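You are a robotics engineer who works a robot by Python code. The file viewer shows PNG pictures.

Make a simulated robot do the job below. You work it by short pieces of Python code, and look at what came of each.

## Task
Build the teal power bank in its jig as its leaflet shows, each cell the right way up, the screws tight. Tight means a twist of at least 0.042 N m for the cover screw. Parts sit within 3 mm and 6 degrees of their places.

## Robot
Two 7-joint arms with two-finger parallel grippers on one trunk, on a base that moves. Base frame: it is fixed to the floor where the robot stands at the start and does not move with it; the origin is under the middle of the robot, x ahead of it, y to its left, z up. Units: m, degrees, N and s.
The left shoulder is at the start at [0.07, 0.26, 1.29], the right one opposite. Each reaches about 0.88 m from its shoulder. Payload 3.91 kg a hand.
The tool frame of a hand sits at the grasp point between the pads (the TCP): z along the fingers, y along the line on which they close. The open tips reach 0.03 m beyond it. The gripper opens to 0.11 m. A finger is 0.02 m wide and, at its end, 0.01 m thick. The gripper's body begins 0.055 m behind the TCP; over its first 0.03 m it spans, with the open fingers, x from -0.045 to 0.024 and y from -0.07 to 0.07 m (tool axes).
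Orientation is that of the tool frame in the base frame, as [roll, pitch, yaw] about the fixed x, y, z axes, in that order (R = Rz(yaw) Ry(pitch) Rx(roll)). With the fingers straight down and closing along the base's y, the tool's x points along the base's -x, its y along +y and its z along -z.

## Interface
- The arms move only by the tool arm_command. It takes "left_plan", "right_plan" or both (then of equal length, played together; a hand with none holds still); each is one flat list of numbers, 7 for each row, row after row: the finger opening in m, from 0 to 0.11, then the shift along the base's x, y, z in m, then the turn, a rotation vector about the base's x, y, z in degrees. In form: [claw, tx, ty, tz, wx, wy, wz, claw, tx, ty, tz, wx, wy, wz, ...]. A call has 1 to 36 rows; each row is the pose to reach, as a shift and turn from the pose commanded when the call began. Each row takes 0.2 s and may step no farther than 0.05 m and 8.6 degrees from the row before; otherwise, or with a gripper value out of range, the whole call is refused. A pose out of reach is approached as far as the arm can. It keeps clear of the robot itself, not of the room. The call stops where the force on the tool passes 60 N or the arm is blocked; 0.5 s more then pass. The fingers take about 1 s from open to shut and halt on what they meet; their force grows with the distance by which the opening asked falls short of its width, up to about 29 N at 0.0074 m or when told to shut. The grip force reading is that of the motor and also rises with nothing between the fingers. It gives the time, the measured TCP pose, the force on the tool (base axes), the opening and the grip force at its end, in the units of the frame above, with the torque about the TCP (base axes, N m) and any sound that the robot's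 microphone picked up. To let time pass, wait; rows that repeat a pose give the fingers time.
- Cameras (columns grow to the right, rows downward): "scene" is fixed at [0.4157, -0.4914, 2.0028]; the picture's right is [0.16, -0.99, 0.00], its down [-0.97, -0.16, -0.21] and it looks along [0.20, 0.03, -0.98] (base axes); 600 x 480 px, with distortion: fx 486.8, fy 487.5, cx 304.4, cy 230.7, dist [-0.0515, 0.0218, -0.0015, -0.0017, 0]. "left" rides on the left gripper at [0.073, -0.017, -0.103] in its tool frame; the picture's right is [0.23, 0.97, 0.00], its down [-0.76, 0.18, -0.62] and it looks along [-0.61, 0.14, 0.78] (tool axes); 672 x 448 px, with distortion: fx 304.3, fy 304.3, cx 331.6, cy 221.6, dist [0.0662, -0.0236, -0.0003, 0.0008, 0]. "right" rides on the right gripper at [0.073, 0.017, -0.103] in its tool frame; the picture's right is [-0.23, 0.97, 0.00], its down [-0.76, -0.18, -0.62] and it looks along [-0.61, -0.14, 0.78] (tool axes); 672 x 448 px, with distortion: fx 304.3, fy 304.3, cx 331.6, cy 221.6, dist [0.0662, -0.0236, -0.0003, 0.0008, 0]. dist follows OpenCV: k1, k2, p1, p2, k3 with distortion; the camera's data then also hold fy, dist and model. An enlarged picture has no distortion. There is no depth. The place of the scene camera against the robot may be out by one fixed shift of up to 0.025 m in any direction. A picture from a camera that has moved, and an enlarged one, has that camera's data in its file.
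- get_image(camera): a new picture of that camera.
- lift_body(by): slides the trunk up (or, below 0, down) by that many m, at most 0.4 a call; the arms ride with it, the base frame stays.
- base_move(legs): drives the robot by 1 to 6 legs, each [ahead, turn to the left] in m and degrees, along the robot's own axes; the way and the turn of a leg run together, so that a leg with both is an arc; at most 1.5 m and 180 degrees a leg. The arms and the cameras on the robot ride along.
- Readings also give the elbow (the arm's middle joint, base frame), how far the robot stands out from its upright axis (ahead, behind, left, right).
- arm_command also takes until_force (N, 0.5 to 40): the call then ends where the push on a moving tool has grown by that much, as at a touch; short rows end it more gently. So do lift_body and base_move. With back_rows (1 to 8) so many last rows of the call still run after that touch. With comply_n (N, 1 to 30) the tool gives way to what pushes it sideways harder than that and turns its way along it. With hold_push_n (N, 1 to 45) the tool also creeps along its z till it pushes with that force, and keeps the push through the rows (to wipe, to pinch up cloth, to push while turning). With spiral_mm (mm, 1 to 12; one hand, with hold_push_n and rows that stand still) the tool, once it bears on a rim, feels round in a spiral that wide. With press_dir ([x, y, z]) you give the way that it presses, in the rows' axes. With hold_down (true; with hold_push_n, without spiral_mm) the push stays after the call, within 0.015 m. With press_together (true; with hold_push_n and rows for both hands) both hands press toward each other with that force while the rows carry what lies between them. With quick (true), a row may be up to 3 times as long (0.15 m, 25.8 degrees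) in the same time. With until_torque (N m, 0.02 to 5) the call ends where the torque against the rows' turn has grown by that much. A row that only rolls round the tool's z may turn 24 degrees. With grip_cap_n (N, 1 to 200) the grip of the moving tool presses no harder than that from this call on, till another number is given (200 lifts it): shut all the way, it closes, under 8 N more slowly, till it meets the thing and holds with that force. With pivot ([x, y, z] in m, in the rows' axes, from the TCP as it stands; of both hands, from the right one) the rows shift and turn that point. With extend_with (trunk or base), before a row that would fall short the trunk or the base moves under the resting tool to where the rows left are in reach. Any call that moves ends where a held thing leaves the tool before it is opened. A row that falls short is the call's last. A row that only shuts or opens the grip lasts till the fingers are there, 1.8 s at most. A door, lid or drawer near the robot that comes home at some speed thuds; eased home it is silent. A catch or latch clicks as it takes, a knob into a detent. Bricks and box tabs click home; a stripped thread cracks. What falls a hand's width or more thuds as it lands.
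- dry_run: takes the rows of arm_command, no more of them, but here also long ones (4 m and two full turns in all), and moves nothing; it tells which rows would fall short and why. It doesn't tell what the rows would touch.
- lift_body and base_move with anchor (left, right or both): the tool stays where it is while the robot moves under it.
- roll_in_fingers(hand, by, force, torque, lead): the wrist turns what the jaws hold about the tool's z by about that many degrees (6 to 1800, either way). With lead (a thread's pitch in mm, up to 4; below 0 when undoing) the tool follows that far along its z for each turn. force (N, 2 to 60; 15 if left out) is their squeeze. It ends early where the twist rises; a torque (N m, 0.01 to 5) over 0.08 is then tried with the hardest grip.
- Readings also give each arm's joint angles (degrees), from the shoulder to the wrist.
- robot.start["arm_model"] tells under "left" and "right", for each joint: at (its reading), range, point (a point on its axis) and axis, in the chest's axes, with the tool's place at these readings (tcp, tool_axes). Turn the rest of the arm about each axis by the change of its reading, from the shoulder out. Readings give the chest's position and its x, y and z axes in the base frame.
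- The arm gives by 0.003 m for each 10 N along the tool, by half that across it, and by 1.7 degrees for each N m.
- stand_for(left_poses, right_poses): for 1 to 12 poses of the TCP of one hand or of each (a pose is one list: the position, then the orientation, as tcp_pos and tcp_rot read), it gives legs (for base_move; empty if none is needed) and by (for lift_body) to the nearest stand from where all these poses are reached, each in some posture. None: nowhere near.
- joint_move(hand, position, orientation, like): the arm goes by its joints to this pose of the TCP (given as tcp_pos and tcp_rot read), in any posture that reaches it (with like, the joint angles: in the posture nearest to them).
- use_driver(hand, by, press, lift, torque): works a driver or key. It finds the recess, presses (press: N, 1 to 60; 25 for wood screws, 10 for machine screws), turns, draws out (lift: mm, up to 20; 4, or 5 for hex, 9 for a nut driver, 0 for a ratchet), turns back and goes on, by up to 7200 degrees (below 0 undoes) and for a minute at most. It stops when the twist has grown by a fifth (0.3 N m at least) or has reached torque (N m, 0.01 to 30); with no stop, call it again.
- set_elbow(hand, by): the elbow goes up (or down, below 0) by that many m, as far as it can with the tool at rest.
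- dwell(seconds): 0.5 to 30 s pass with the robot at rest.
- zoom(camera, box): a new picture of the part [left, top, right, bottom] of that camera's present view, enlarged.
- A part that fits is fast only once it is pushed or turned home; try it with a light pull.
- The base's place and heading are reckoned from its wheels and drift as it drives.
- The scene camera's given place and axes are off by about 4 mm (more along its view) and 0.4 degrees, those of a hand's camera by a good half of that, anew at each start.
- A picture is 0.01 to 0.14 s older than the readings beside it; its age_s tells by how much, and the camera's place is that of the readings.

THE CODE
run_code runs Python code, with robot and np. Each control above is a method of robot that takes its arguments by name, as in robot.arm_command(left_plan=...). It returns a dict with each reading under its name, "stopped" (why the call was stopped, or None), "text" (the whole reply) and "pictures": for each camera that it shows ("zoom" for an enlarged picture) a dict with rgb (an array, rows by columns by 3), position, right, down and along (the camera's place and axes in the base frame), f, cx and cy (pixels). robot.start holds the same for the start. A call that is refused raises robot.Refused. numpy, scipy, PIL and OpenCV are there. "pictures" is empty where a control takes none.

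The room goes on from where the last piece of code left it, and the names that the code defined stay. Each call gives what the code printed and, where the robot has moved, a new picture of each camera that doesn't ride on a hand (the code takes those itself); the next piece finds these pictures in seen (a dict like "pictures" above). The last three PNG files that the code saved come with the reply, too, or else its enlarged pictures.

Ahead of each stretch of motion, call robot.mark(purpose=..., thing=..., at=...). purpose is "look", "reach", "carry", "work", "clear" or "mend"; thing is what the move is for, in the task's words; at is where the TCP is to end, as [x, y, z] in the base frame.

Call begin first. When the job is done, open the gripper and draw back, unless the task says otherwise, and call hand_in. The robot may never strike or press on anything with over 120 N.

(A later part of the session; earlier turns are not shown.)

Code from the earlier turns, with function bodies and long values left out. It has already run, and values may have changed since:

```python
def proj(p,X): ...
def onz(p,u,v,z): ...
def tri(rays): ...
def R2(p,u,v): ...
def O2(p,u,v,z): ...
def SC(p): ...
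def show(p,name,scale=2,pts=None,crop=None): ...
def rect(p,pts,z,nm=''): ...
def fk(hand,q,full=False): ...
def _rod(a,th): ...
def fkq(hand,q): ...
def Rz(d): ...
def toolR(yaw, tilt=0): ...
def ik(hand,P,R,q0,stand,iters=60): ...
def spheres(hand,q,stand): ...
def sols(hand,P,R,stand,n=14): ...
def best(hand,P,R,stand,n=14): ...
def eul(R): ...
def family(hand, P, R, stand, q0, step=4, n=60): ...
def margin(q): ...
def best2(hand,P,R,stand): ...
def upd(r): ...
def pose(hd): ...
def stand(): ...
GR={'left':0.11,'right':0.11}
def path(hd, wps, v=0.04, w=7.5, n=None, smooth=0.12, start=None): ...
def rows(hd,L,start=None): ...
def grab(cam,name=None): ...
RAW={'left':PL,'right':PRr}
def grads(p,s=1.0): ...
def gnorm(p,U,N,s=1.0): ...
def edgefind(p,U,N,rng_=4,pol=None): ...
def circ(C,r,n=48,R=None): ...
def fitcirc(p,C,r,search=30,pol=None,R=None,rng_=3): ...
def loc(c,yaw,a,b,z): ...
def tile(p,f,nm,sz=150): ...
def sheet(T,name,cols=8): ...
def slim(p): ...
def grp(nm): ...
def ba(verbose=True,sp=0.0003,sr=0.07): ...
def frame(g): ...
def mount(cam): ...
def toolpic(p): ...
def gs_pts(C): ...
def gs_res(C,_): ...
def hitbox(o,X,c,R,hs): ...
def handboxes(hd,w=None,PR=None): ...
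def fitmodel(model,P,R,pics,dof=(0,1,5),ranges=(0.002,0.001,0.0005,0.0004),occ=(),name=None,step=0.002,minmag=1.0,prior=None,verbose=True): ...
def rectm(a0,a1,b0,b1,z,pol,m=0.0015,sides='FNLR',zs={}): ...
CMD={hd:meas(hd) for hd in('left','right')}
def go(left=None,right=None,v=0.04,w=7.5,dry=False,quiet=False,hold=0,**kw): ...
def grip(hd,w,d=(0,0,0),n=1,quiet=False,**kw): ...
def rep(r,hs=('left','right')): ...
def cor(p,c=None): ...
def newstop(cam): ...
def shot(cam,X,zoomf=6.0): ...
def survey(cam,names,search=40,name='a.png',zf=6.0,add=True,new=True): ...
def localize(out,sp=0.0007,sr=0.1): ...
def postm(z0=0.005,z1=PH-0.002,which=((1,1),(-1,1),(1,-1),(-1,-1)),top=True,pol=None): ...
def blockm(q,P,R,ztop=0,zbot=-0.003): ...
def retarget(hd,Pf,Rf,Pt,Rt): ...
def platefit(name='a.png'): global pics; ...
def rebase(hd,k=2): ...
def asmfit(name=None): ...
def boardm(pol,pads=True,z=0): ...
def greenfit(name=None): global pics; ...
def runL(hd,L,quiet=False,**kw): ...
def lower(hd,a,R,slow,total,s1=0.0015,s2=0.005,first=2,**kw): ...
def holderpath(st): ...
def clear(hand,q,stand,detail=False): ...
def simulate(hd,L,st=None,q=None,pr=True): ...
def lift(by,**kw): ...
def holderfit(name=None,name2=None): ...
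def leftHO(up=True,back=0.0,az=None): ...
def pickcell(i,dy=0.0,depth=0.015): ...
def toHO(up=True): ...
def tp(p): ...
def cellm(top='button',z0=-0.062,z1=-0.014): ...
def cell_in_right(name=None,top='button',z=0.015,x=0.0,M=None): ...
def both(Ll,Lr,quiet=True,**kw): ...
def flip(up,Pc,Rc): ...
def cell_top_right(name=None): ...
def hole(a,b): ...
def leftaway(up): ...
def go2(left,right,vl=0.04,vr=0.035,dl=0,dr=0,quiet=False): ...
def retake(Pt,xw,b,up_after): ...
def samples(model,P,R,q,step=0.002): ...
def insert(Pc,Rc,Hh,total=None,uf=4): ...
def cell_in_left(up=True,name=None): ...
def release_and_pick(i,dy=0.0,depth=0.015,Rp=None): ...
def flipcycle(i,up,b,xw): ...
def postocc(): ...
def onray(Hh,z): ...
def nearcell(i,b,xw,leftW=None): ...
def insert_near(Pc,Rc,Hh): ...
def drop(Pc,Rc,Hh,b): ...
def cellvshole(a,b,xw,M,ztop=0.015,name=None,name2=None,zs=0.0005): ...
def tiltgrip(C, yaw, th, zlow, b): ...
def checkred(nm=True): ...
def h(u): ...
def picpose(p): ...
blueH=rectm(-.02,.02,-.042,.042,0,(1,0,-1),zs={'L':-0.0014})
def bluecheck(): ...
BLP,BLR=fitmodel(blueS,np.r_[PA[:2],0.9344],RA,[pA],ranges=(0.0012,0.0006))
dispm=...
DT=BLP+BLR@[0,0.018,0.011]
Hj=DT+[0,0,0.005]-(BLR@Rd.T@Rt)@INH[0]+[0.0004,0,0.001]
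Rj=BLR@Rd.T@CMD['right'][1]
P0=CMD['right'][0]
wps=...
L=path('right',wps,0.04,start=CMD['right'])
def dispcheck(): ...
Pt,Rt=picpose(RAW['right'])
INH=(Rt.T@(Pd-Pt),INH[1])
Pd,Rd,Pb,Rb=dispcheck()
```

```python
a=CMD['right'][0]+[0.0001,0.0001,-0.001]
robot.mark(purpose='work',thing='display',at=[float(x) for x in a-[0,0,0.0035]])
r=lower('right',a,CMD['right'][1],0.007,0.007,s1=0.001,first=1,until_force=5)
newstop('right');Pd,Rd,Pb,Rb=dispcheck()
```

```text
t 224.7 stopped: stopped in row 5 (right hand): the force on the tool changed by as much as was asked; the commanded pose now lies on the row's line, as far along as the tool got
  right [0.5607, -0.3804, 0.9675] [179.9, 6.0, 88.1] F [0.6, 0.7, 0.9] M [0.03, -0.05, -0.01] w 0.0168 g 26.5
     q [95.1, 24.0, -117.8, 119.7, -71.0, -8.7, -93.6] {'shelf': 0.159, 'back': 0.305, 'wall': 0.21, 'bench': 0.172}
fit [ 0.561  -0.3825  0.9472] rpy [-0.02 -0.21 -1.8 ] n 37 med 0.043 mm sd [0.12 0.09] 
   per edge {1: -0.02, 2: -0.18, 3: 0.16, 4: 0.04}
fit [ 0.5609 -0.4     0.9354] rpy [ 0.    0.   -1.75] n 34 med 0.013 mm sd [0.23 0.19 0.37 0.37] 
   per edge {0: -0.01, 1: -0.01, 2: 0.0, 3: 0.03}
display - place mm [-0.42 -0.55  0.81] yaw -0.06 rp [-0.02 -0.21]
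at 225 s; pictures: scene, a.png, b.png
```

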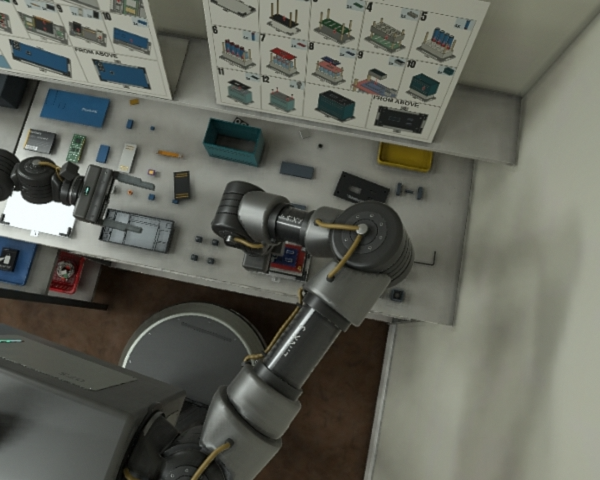

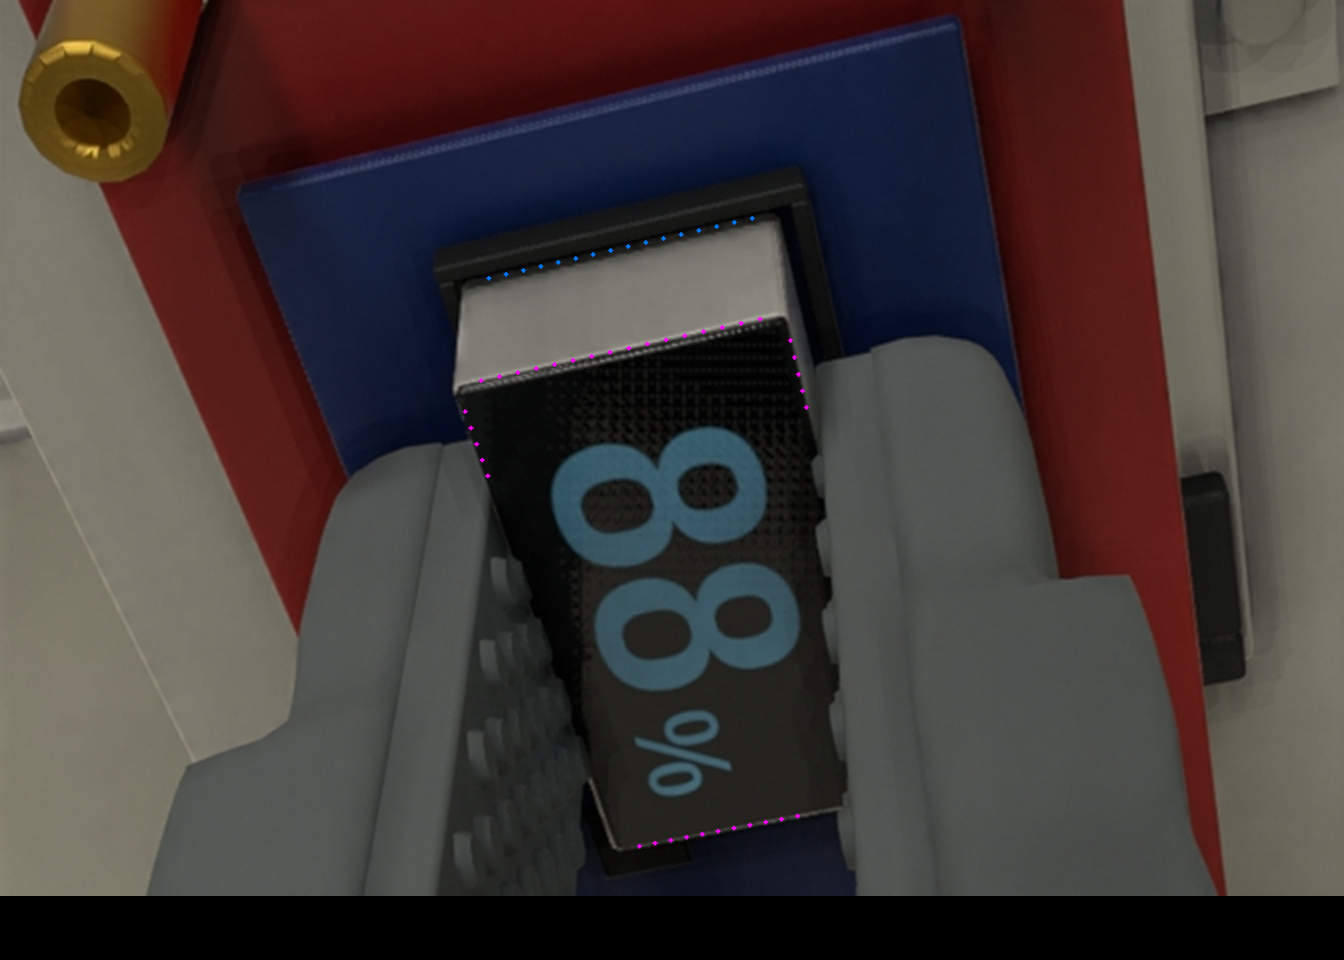

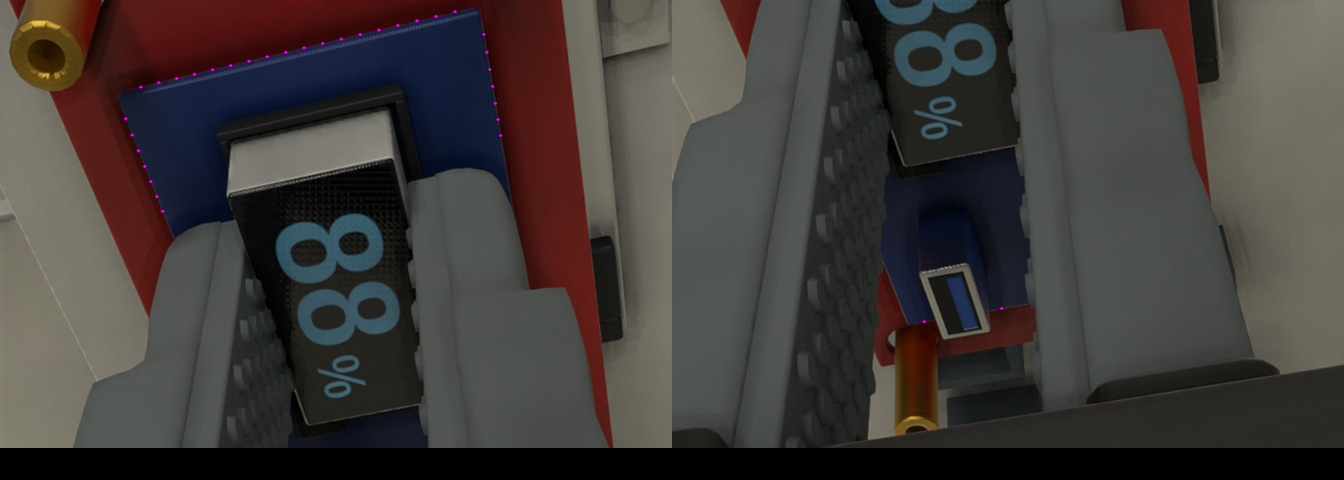

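```python
p1=shot('right',BLP+BLR@[0,0.033,0.004],6);p2=shot('right',BLP+BLR@[0,0.003,0.008],6)
show(p1,'a.png',2);show(p2,'b.png',2)
Pt,Rt=picpose(p1);hb=handboxes('right',PR=(Pt,Rt))
Pd6,Rd6=fitmodel(dispm,Pd,Rd,[p1,p2],dof=(0,1,2,3,5),occ=hb,name='c.png',step=0.001,ranges=(0.0007,0.0004,0.0003))
print(((Pd6-(Pb+Rb@[0,0.018,0.011]))*1e3).round(2), Rt.T@(Pd6-Pt),INH[0])
```

```text
fit [ 0.5602 -0.384   0.945 ] rpy [-1.22 -0.25 -1.88] n 48 med 0.009 mm sd [0.27 0.36 0.59 0.5  0.72] 
   per edge {0: 0.0, 1: 0.0, 2: -0.0, 3: 0.02, 4: 0.25}
[-1.2  -2.03 -1.42] [-0.0006 -0.0011  0.0244] [ 0.0008 -0.0003  0.022 ]
at 225 s; pictures: a.png, b.png, c.png
```

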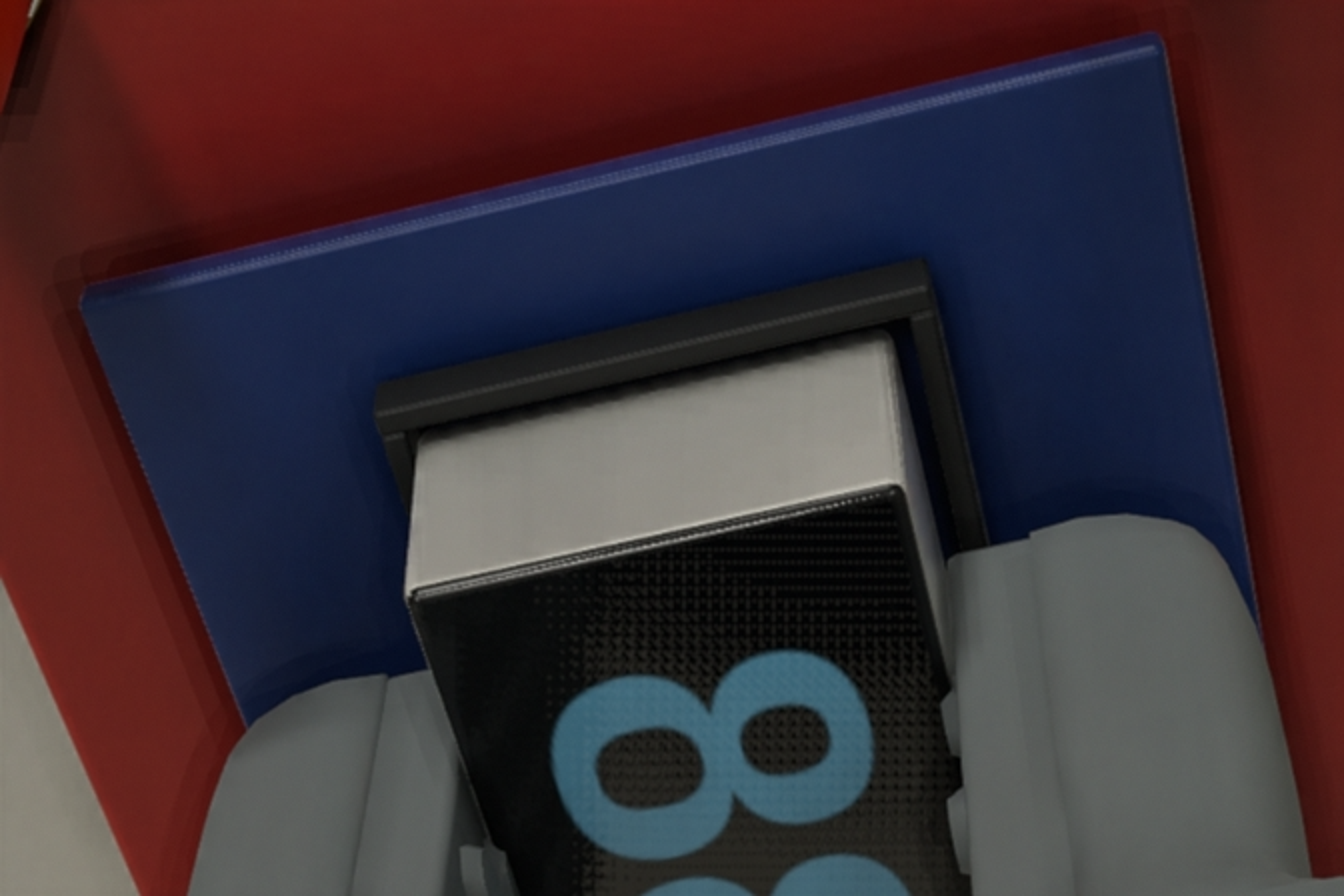

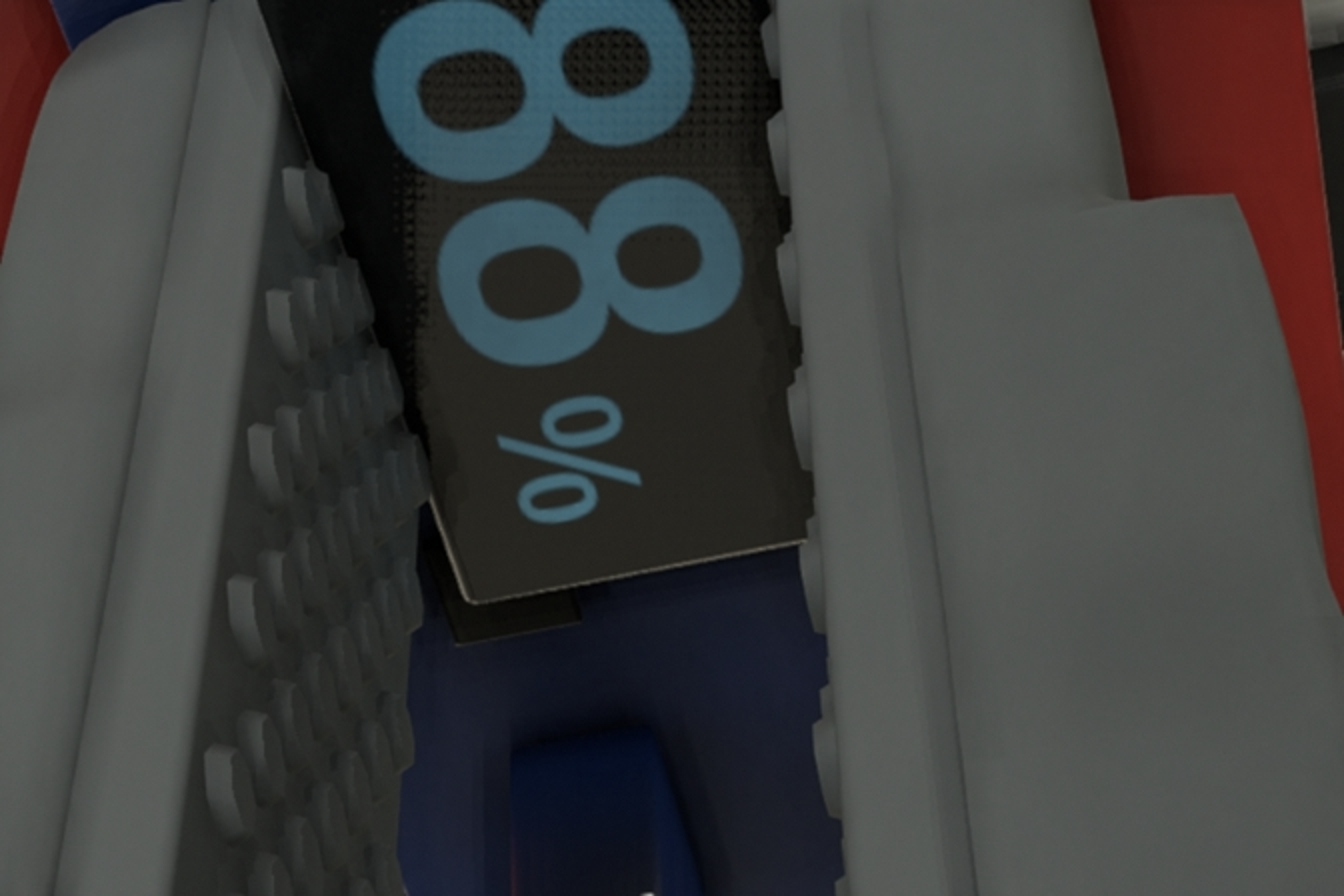

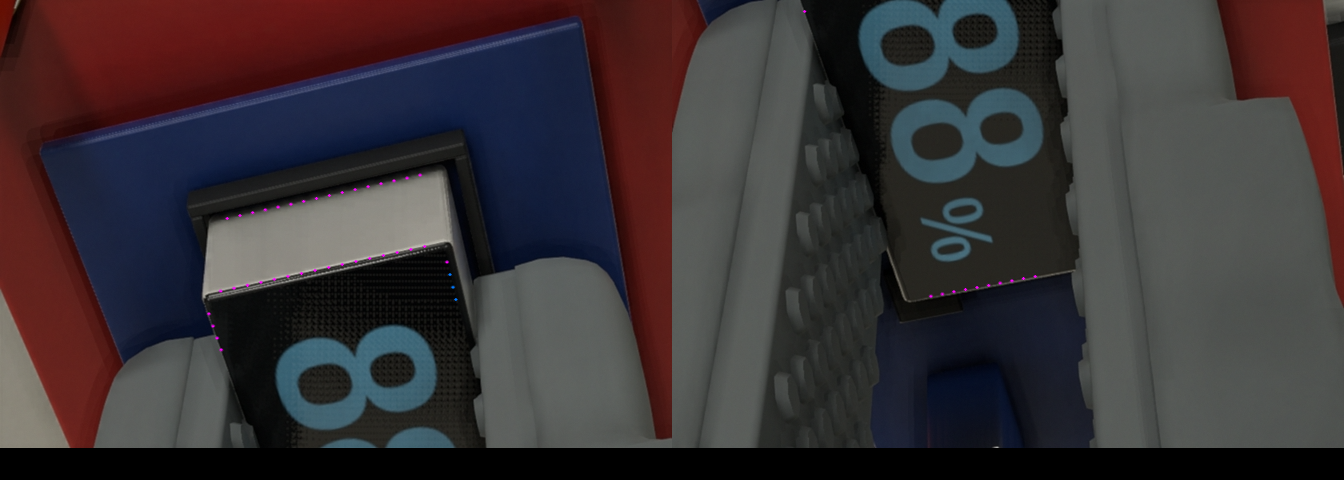

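```python
newstop('left');show(RAW['left'],'a.png',2)
pl=shot('left',BLP+BLR@[0,0.03,0.004],6);show(pl,'b.png',2)
pl2=shot('left',BLP+BLR@[0,0.03,0.004],14);show(pl2,'c.png',2)
```

```text
at 225 s; pictures: a.png, b.png, c.png
```

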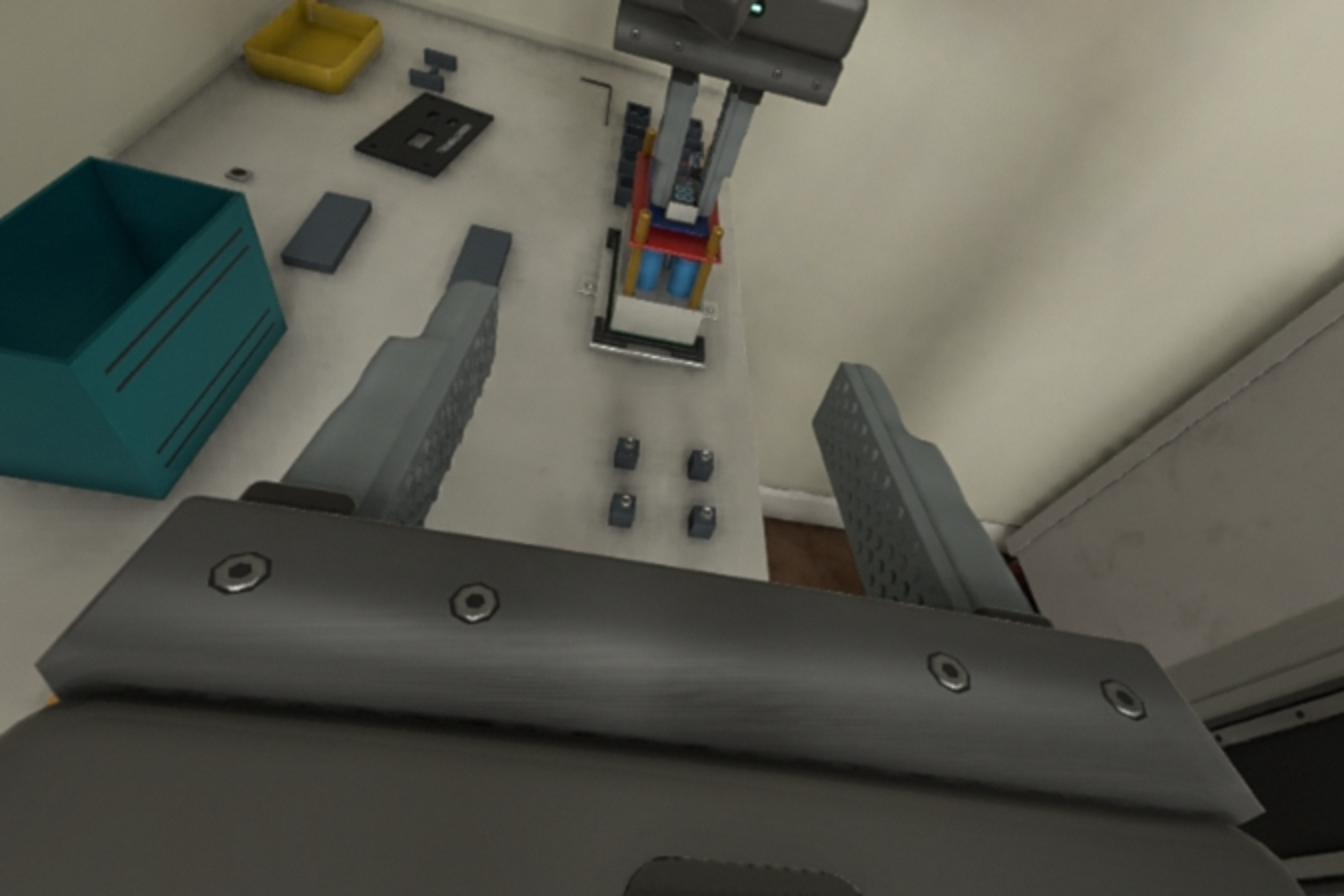

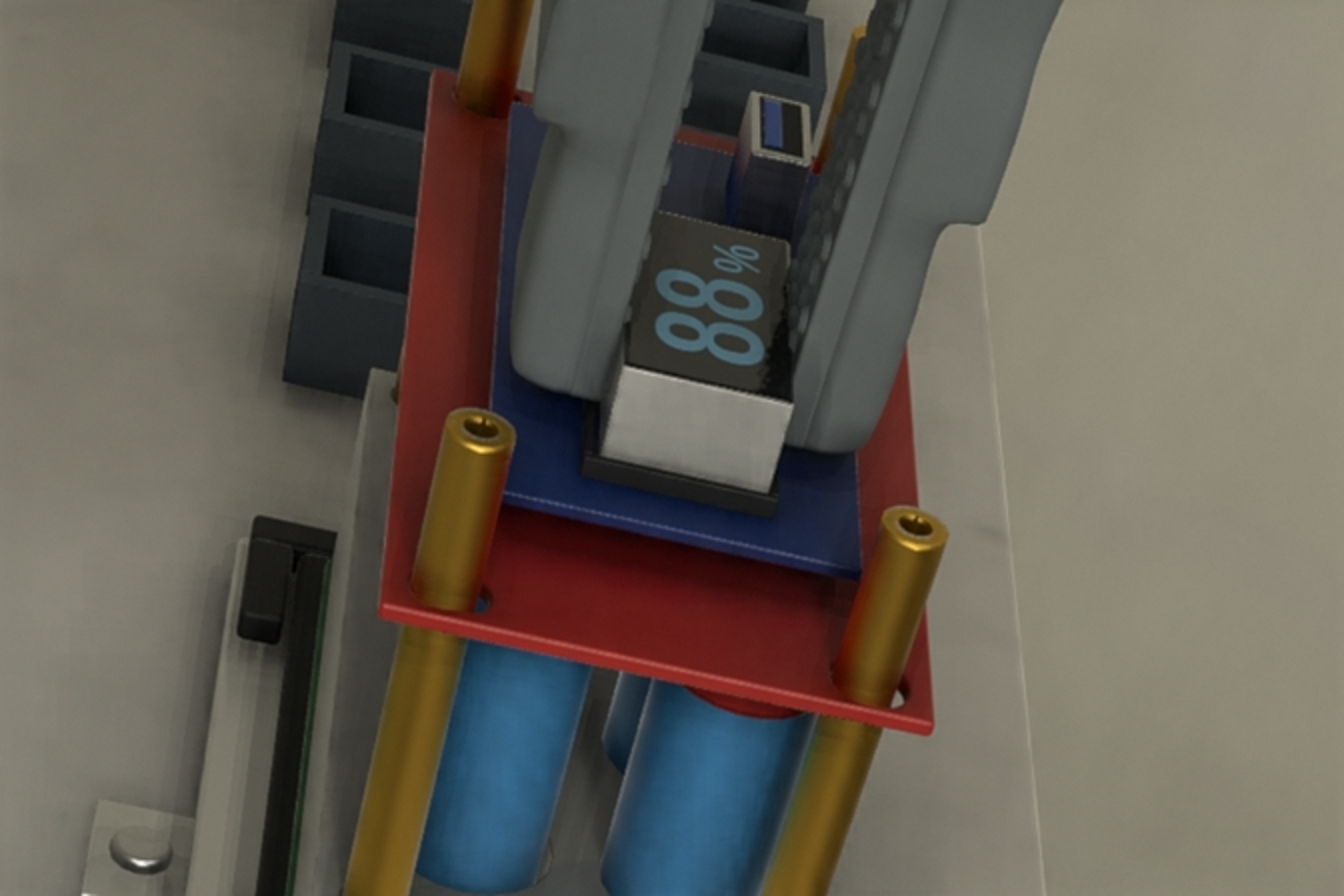

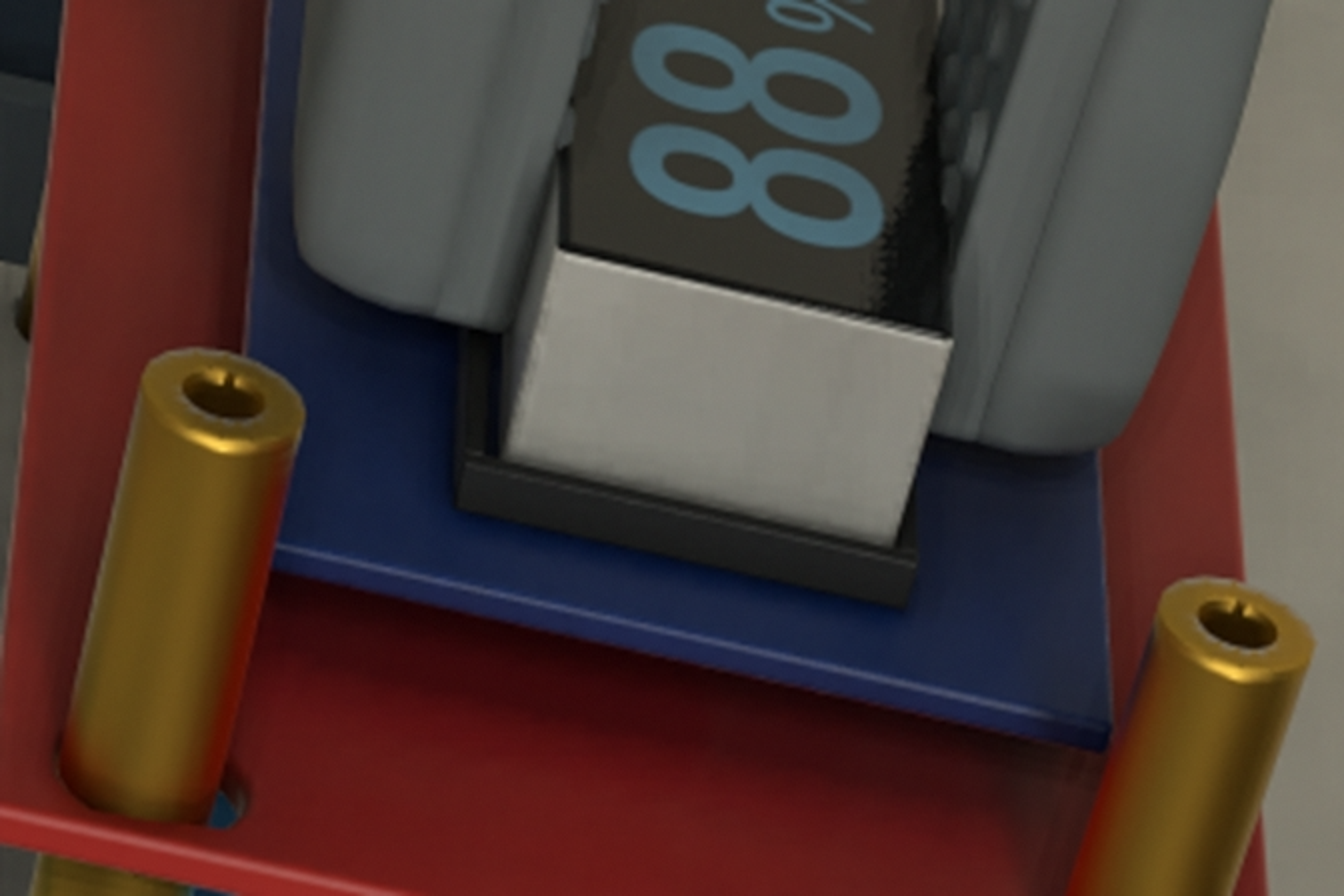

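```python
def anchored(p,uv,Xs):
    # camera shifted so that known points Xs fall on their pixels
    q=dict(cor(p));d=np.mean([X-O2(q,u,v,X[2]) for (u,v),X in zip(uv,Xs)],0);q['position']=q['position']+d;return q
FO=[BLP+BLR@[s*0.0104,0.0364,0] for s in(-1,1)]
qL=anchored(pl2,[(907,608),(457,508)],FO);qR=anchored(p1,[(378,383),(925,259)],FO)
def tri2(qs,uvs):
    A=np.zeros((3,3));b=np.zeros(3)
    for q,(u,v) in zip(qs,uvs):
        d=O2(q,u,v,0)-q['position'];d/=np.linalg.norm(d);M=np.eye(3)-np.outer(d,d);A+=M;b+=M@q['position']
    return np.linalg.solve(A,b)
for nm,ul,ur in [('frame top near',(916,560),(374,415)),('frame top far',(463,460),(931,290)),('disp top near',(950,338),(407,592)),('disp top far',(557,247),(900,482))]:
    print(nm,(BLR.T@(tri2([qL,qR],[ul,ur])-BLP)*1e3).round(2))
for nm,ul,ur in [('disp low near',(895,546),(420,437)),('disp low far',(500,458),(890,330))]:
    print(nm,(BLR.T@(tri2([qL,qR],[ul,ur])-BLP)*1e3).round(2))
qL2=anchored(pl,[(774,517),(583,475)],FO);qR2=dict(cor(p2));qR2['position']=qR2['position']+(qR['position']-cor(p1)['position'])
print('disp right near',(BLR.T@(tri2([qL2,qR2],[(789,239),(469,604)])-BLP)*1e3).round(2))
print('finger tips', [(BLR.T@(O2(qL,u,v,BLP[2]+0.002)-BLP)*1e3).round(2) for u,v in[(500,332),(975,440)]])
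```

```text
frame top near [-10.27  36.47   2.46]
frame top far [10.56 36.26  2.2 ]
disp top near [-9.18 34.52 11.99]
disp top far [ 8.61 34.58 12.01]
disp low near [-9.21 34.97  2.02]
disp low far [ 8.81 34.95  1.95]
disp right near [-9.18  0.63 12.12]
finger tips [array([ 9.11, 24.32,  2.  ]), array([-13.19,  24.25,   2.  ])]
at 225 s; pictures: none, as the robot has not moved
```

```python
a=CMD['right'][0]+[0.0001,0.0002,-0.001]
r=lower('right',a,CMD['right'][1],0.006,0.006,s1=0.001,first=1,until_force=14)
newstop('right');Pd,Rd,Pb,Rb=dispcheck()
newstop('left');pl2=shot('left',BLP+BLR@[0,0.03,0.004],14);show(pl2,'c.png',2)
```

```text
t 226.7 stopped: stopped in row 7 (right hand): the force on the tool changed by as much as was asked; the commanded pose now lies on the row's line, as far along as the tool got
  right [0.5592, -0.3805, 0.9693] [179.9, 6.0, 88.1] F [0.7, -0.7, 1.5] M [0.02, -0.01, 0.02] w 0.0168 g 26.1
     q [95.1, 23.9, -117.7, 119.6, -71.1, -8.7, -93.6] {'shelf': 0.159, 'back': 0.305, 'wall': 0.211, 'bench': 0.172}
fit [ 0.5597 -0.3823  0.9472] rpy [ 0.02 -0.26 -1.82] n 37 med 0.038 mm sd [0.12 0.09] 
   per edge {1: -0.02, 2: -0.19, 3: 0.16, 4: 0.03}
fit [ 0.5594 -0.3998  0.9354] rpy [ 0.    0.   -1.88] n 33 med 0.010 mm sd [0.24 0.22 0.45 0.37] 
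   per edge {0: -0.01, 1: -0.01, 2: 0.0, 3: 0.08}
display - place mm [-0.36 -0.49  0.76] yaw 0.06 rp [ 0.02 -0.26]
at 227 s; pictures: scene, a.png, b.png, c.png
```

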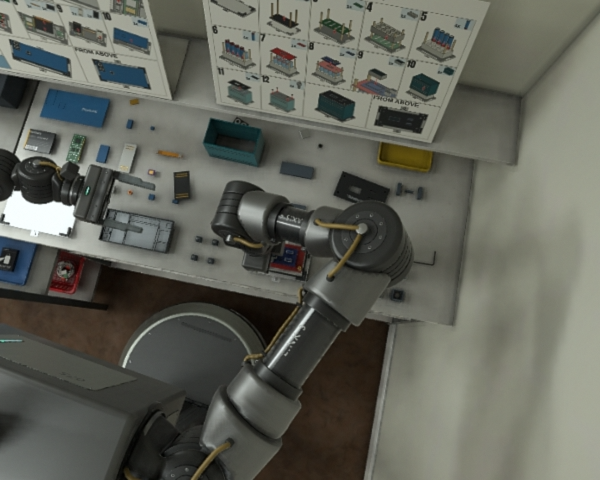

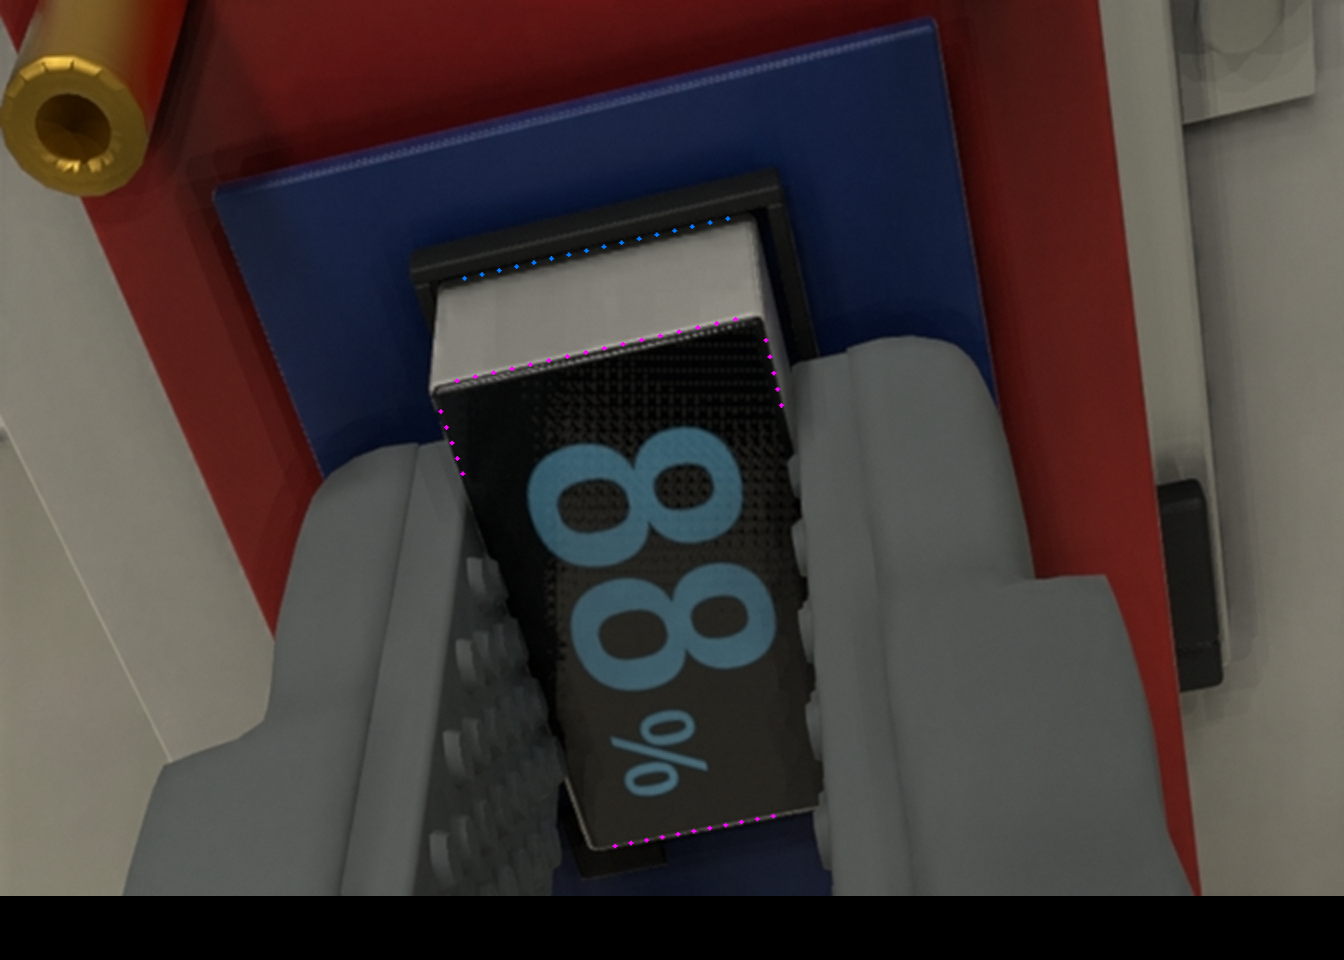

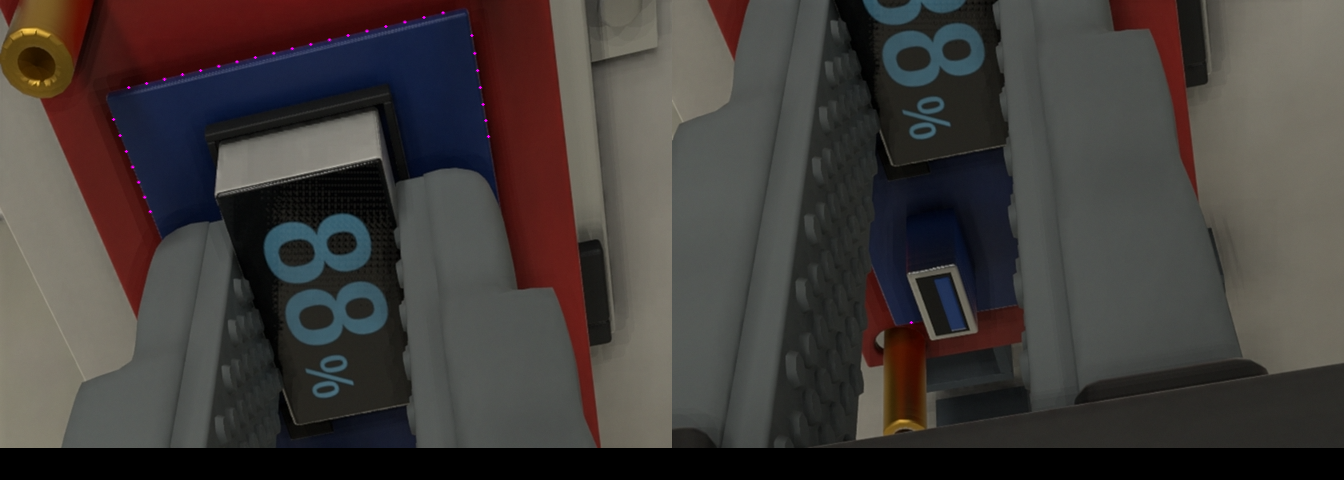

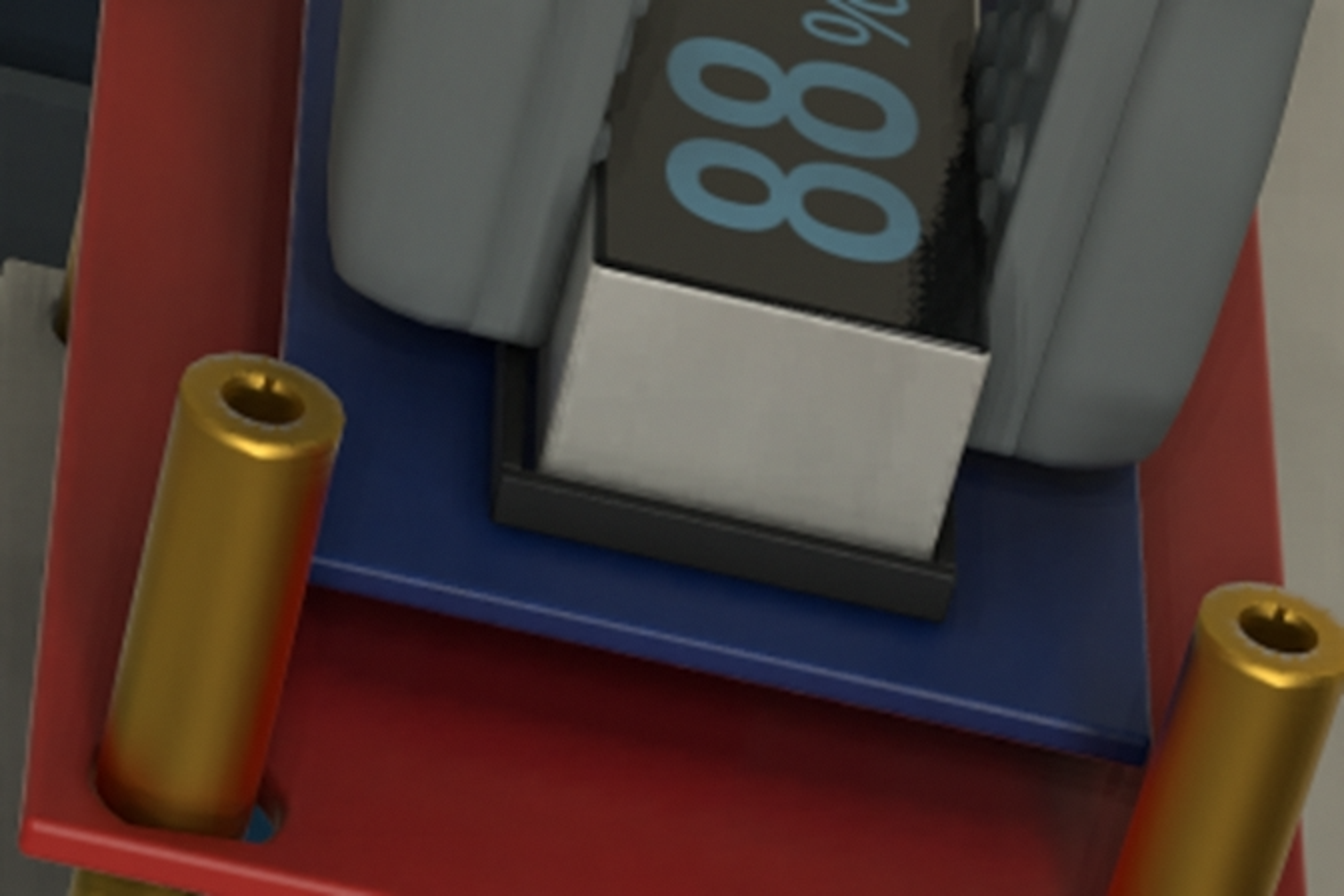

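```python
P0,R0=CMD['right'];g=GR['right'];s=np.array([0.00045,0.0004,0])
L=[(P0+[0,0,0.0014],R0,g),(P0+s+[0,0,0.0016],R0,g)]+[(P0+s+[0,0,0.0016-0.0008*k],R0,g) for k in range(1,10)]
robot.mark(purpose='mend',thing='display',at=[float(x) for x in P0+s-[0,0,0.002]])
r=runL('right',L,until_force=6)
newstop('right');Pd,Rd,Pb,Rb=dispcheck()
newstop('left');pl2=shot('left',BLP+BLR@[0,0.03,0.004],14);show(pl2,'c.png',2)
```

```text
t 228.5 stopped: stopped in row 7 (right hand): the force on the tool changed by as much as was asked; the commanded pose now lies on the row's line, as far along as the tool got
  right [0.5601, -0.3786, 0.968] [-180.0, 6.0, 88.1] F [0.1, -0.6, 0.8] M [-0.03, -0.01, 0.02] w 0.0168 g 26.6
     q [95.0, 23.7, -117.6, 119.5, -71.2, -8.6, -93.4] {'shelf': 0.158, 'back': 0.304, 'wall': 0.212, 'bench': 0.172}
fit [ 0.5603 -0.3808  0.9476] rpy [ 0.02 -0.21 -1.86] n 34 med 0.036 mm sd [0.13 0.09] 
   per edge {1: -0.02, 2: -0.18, 3: 0.16, 4: 0.03}
fit [ 0.5601 -0.3991  0.9358] rpy [ 0.    0.   -1.91] n 31 med 0.013 mm sd [0.24 0.22 0.45 0.38] 
   per edge {0: -0.01, 1: -0.01, 2: 0.0, 3: 0.03}
display - place mm [-0.35  0.25  0.79] yaw 0.06 rp [ 0.02 -0.21]
at 229 s; pictures: scene, a.png, b.png, c.png
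```

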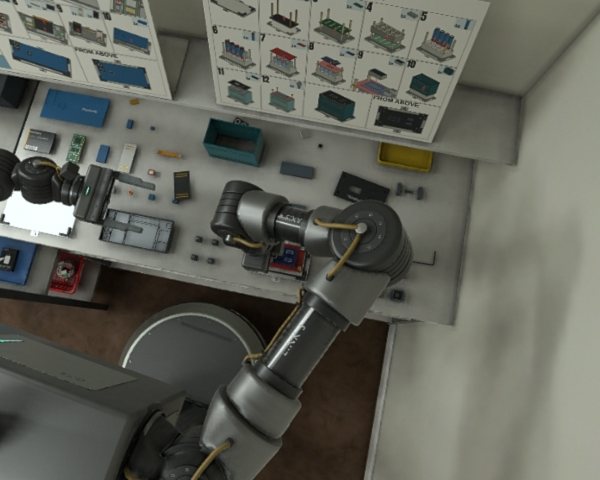

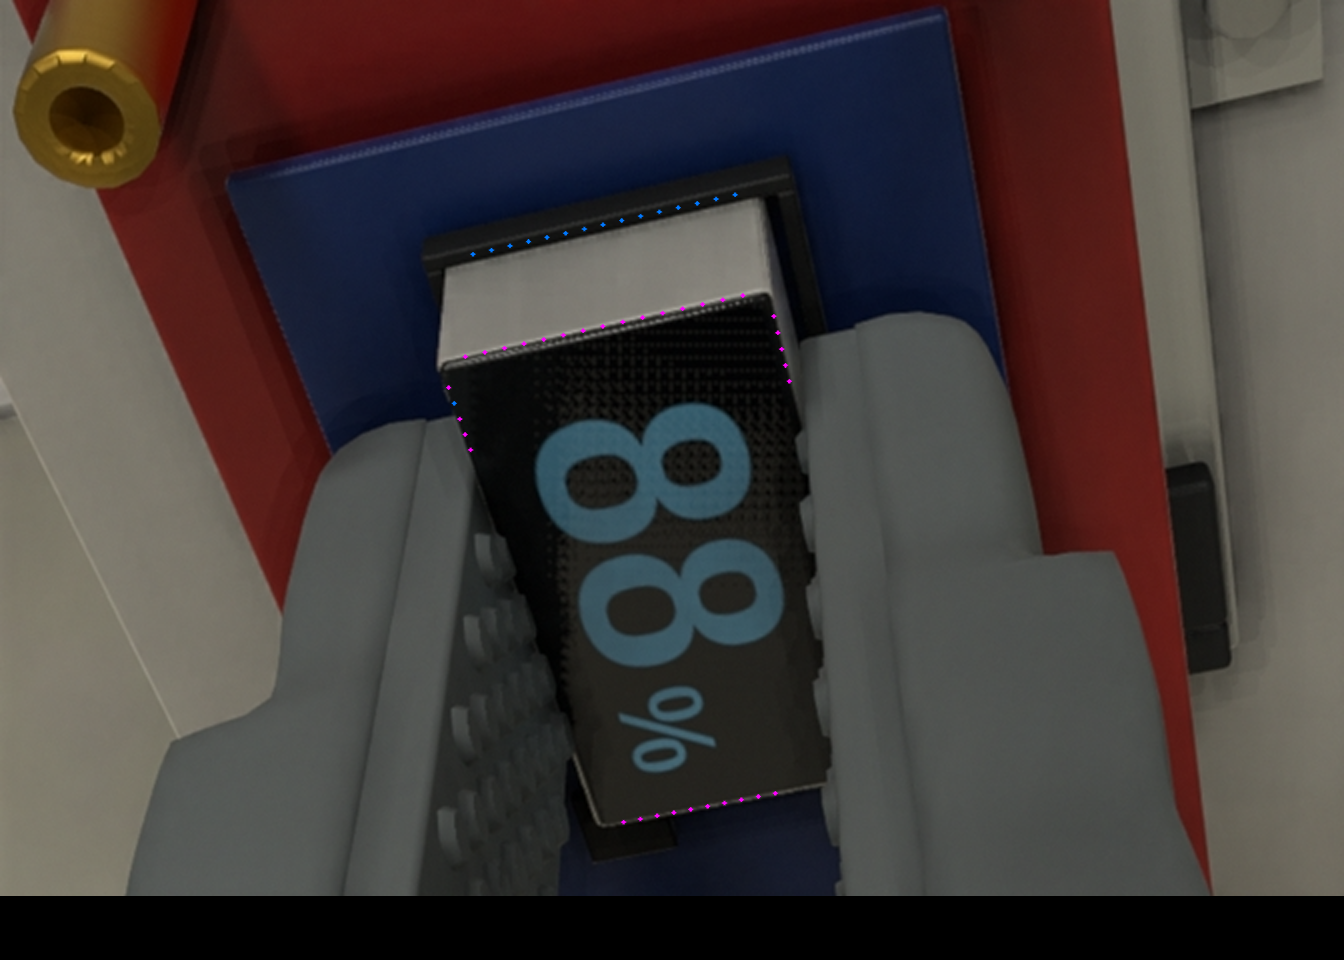

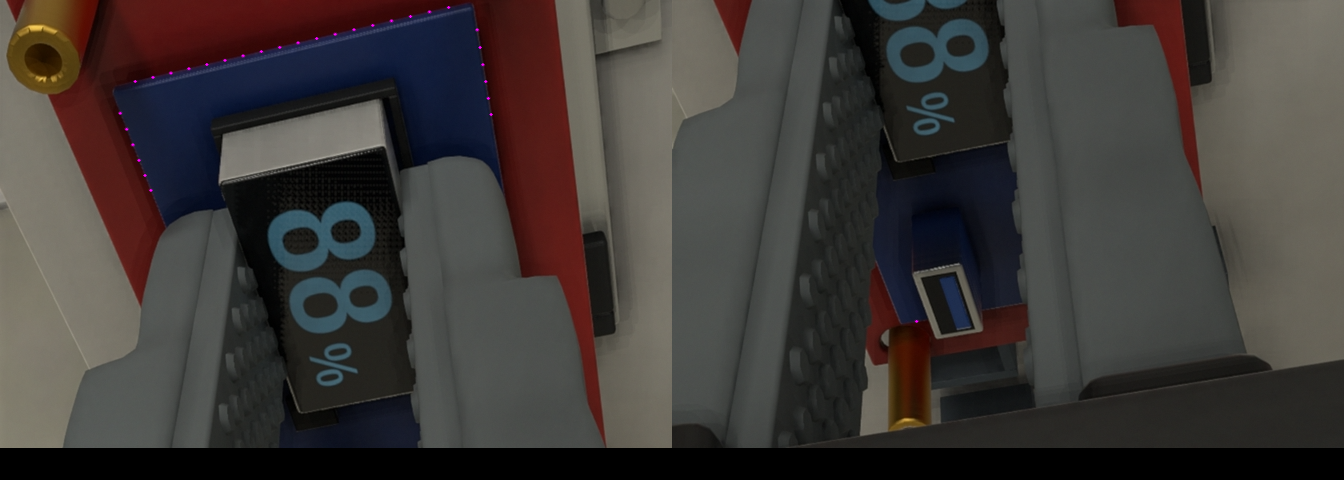

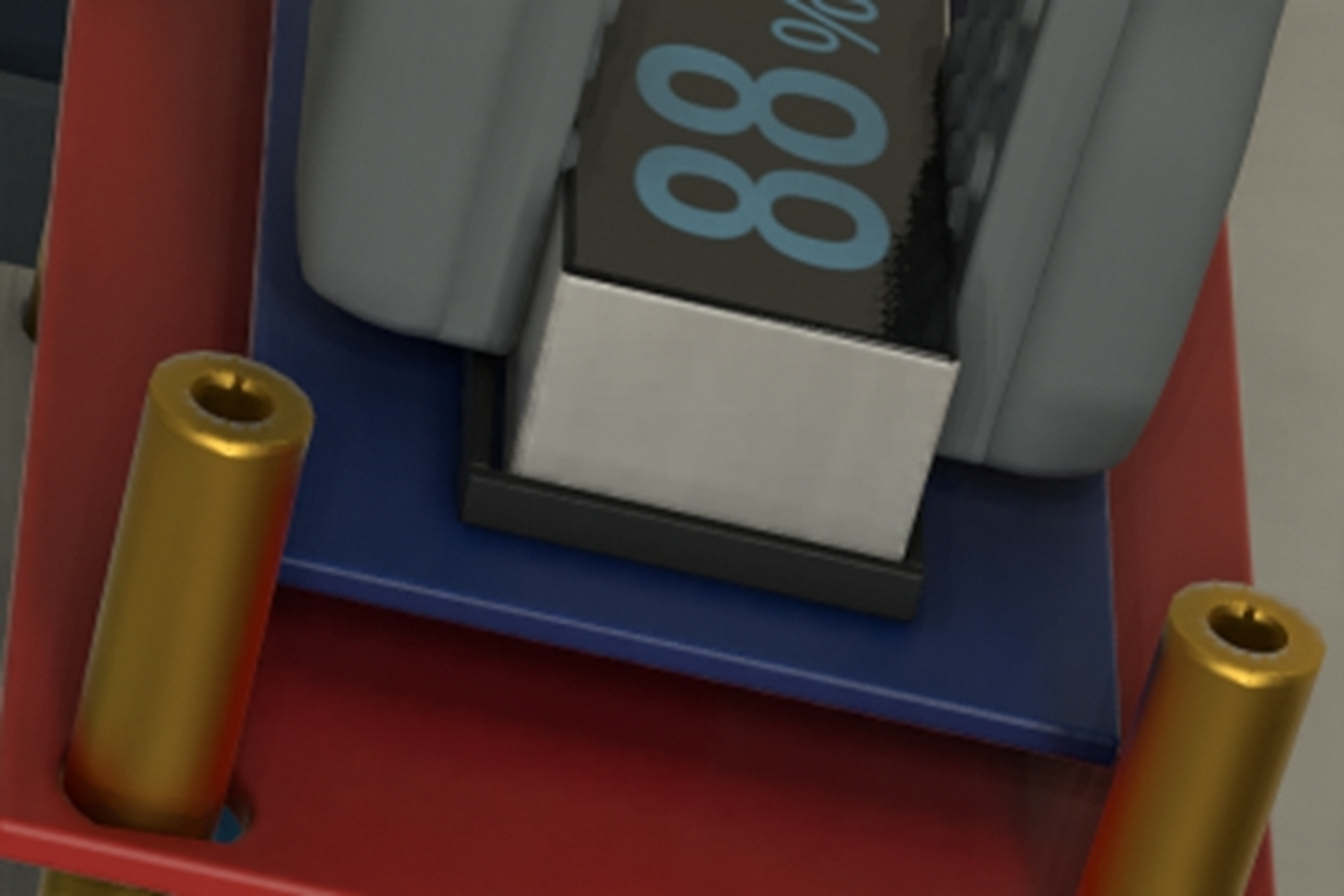

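```python
r=grip('right',0.024,quiet=True)
r=go(right=[(CMD['right'][0]+[0.0002,0,0.003],None,0.024)],v=0.004)
newstop('left');pl3=shot('left',BLP+BLR@[0,0.03,0.004],14);show(pl3,'c.png',2)
newstop('right');p1=shot('right',BLP+BLR@[0,0.024,0.006],4);show(p1,'a.png',2)
```

```text
right meas-cmd [-0.71  0.39  1.5  -0.   -0.1   0.09]
t 230.0 stopped: None
  right [0.5598, -0.3797, 0.9725] [179.9, 6.0, 88.1] F [0.5, -0.4, 0.3] M [0.02, -0.01, 0.04] w 0.0238 g 0.1
     q [95.4, 23.8, -117.4, 119.8, -71.4, -8.3, -93.3] {'shelf': 0.159, 'back': 0.305, 'wall': 0.211, 'bench': 0.175}
at 230 s; pictures: scene, c.png, a.png
```

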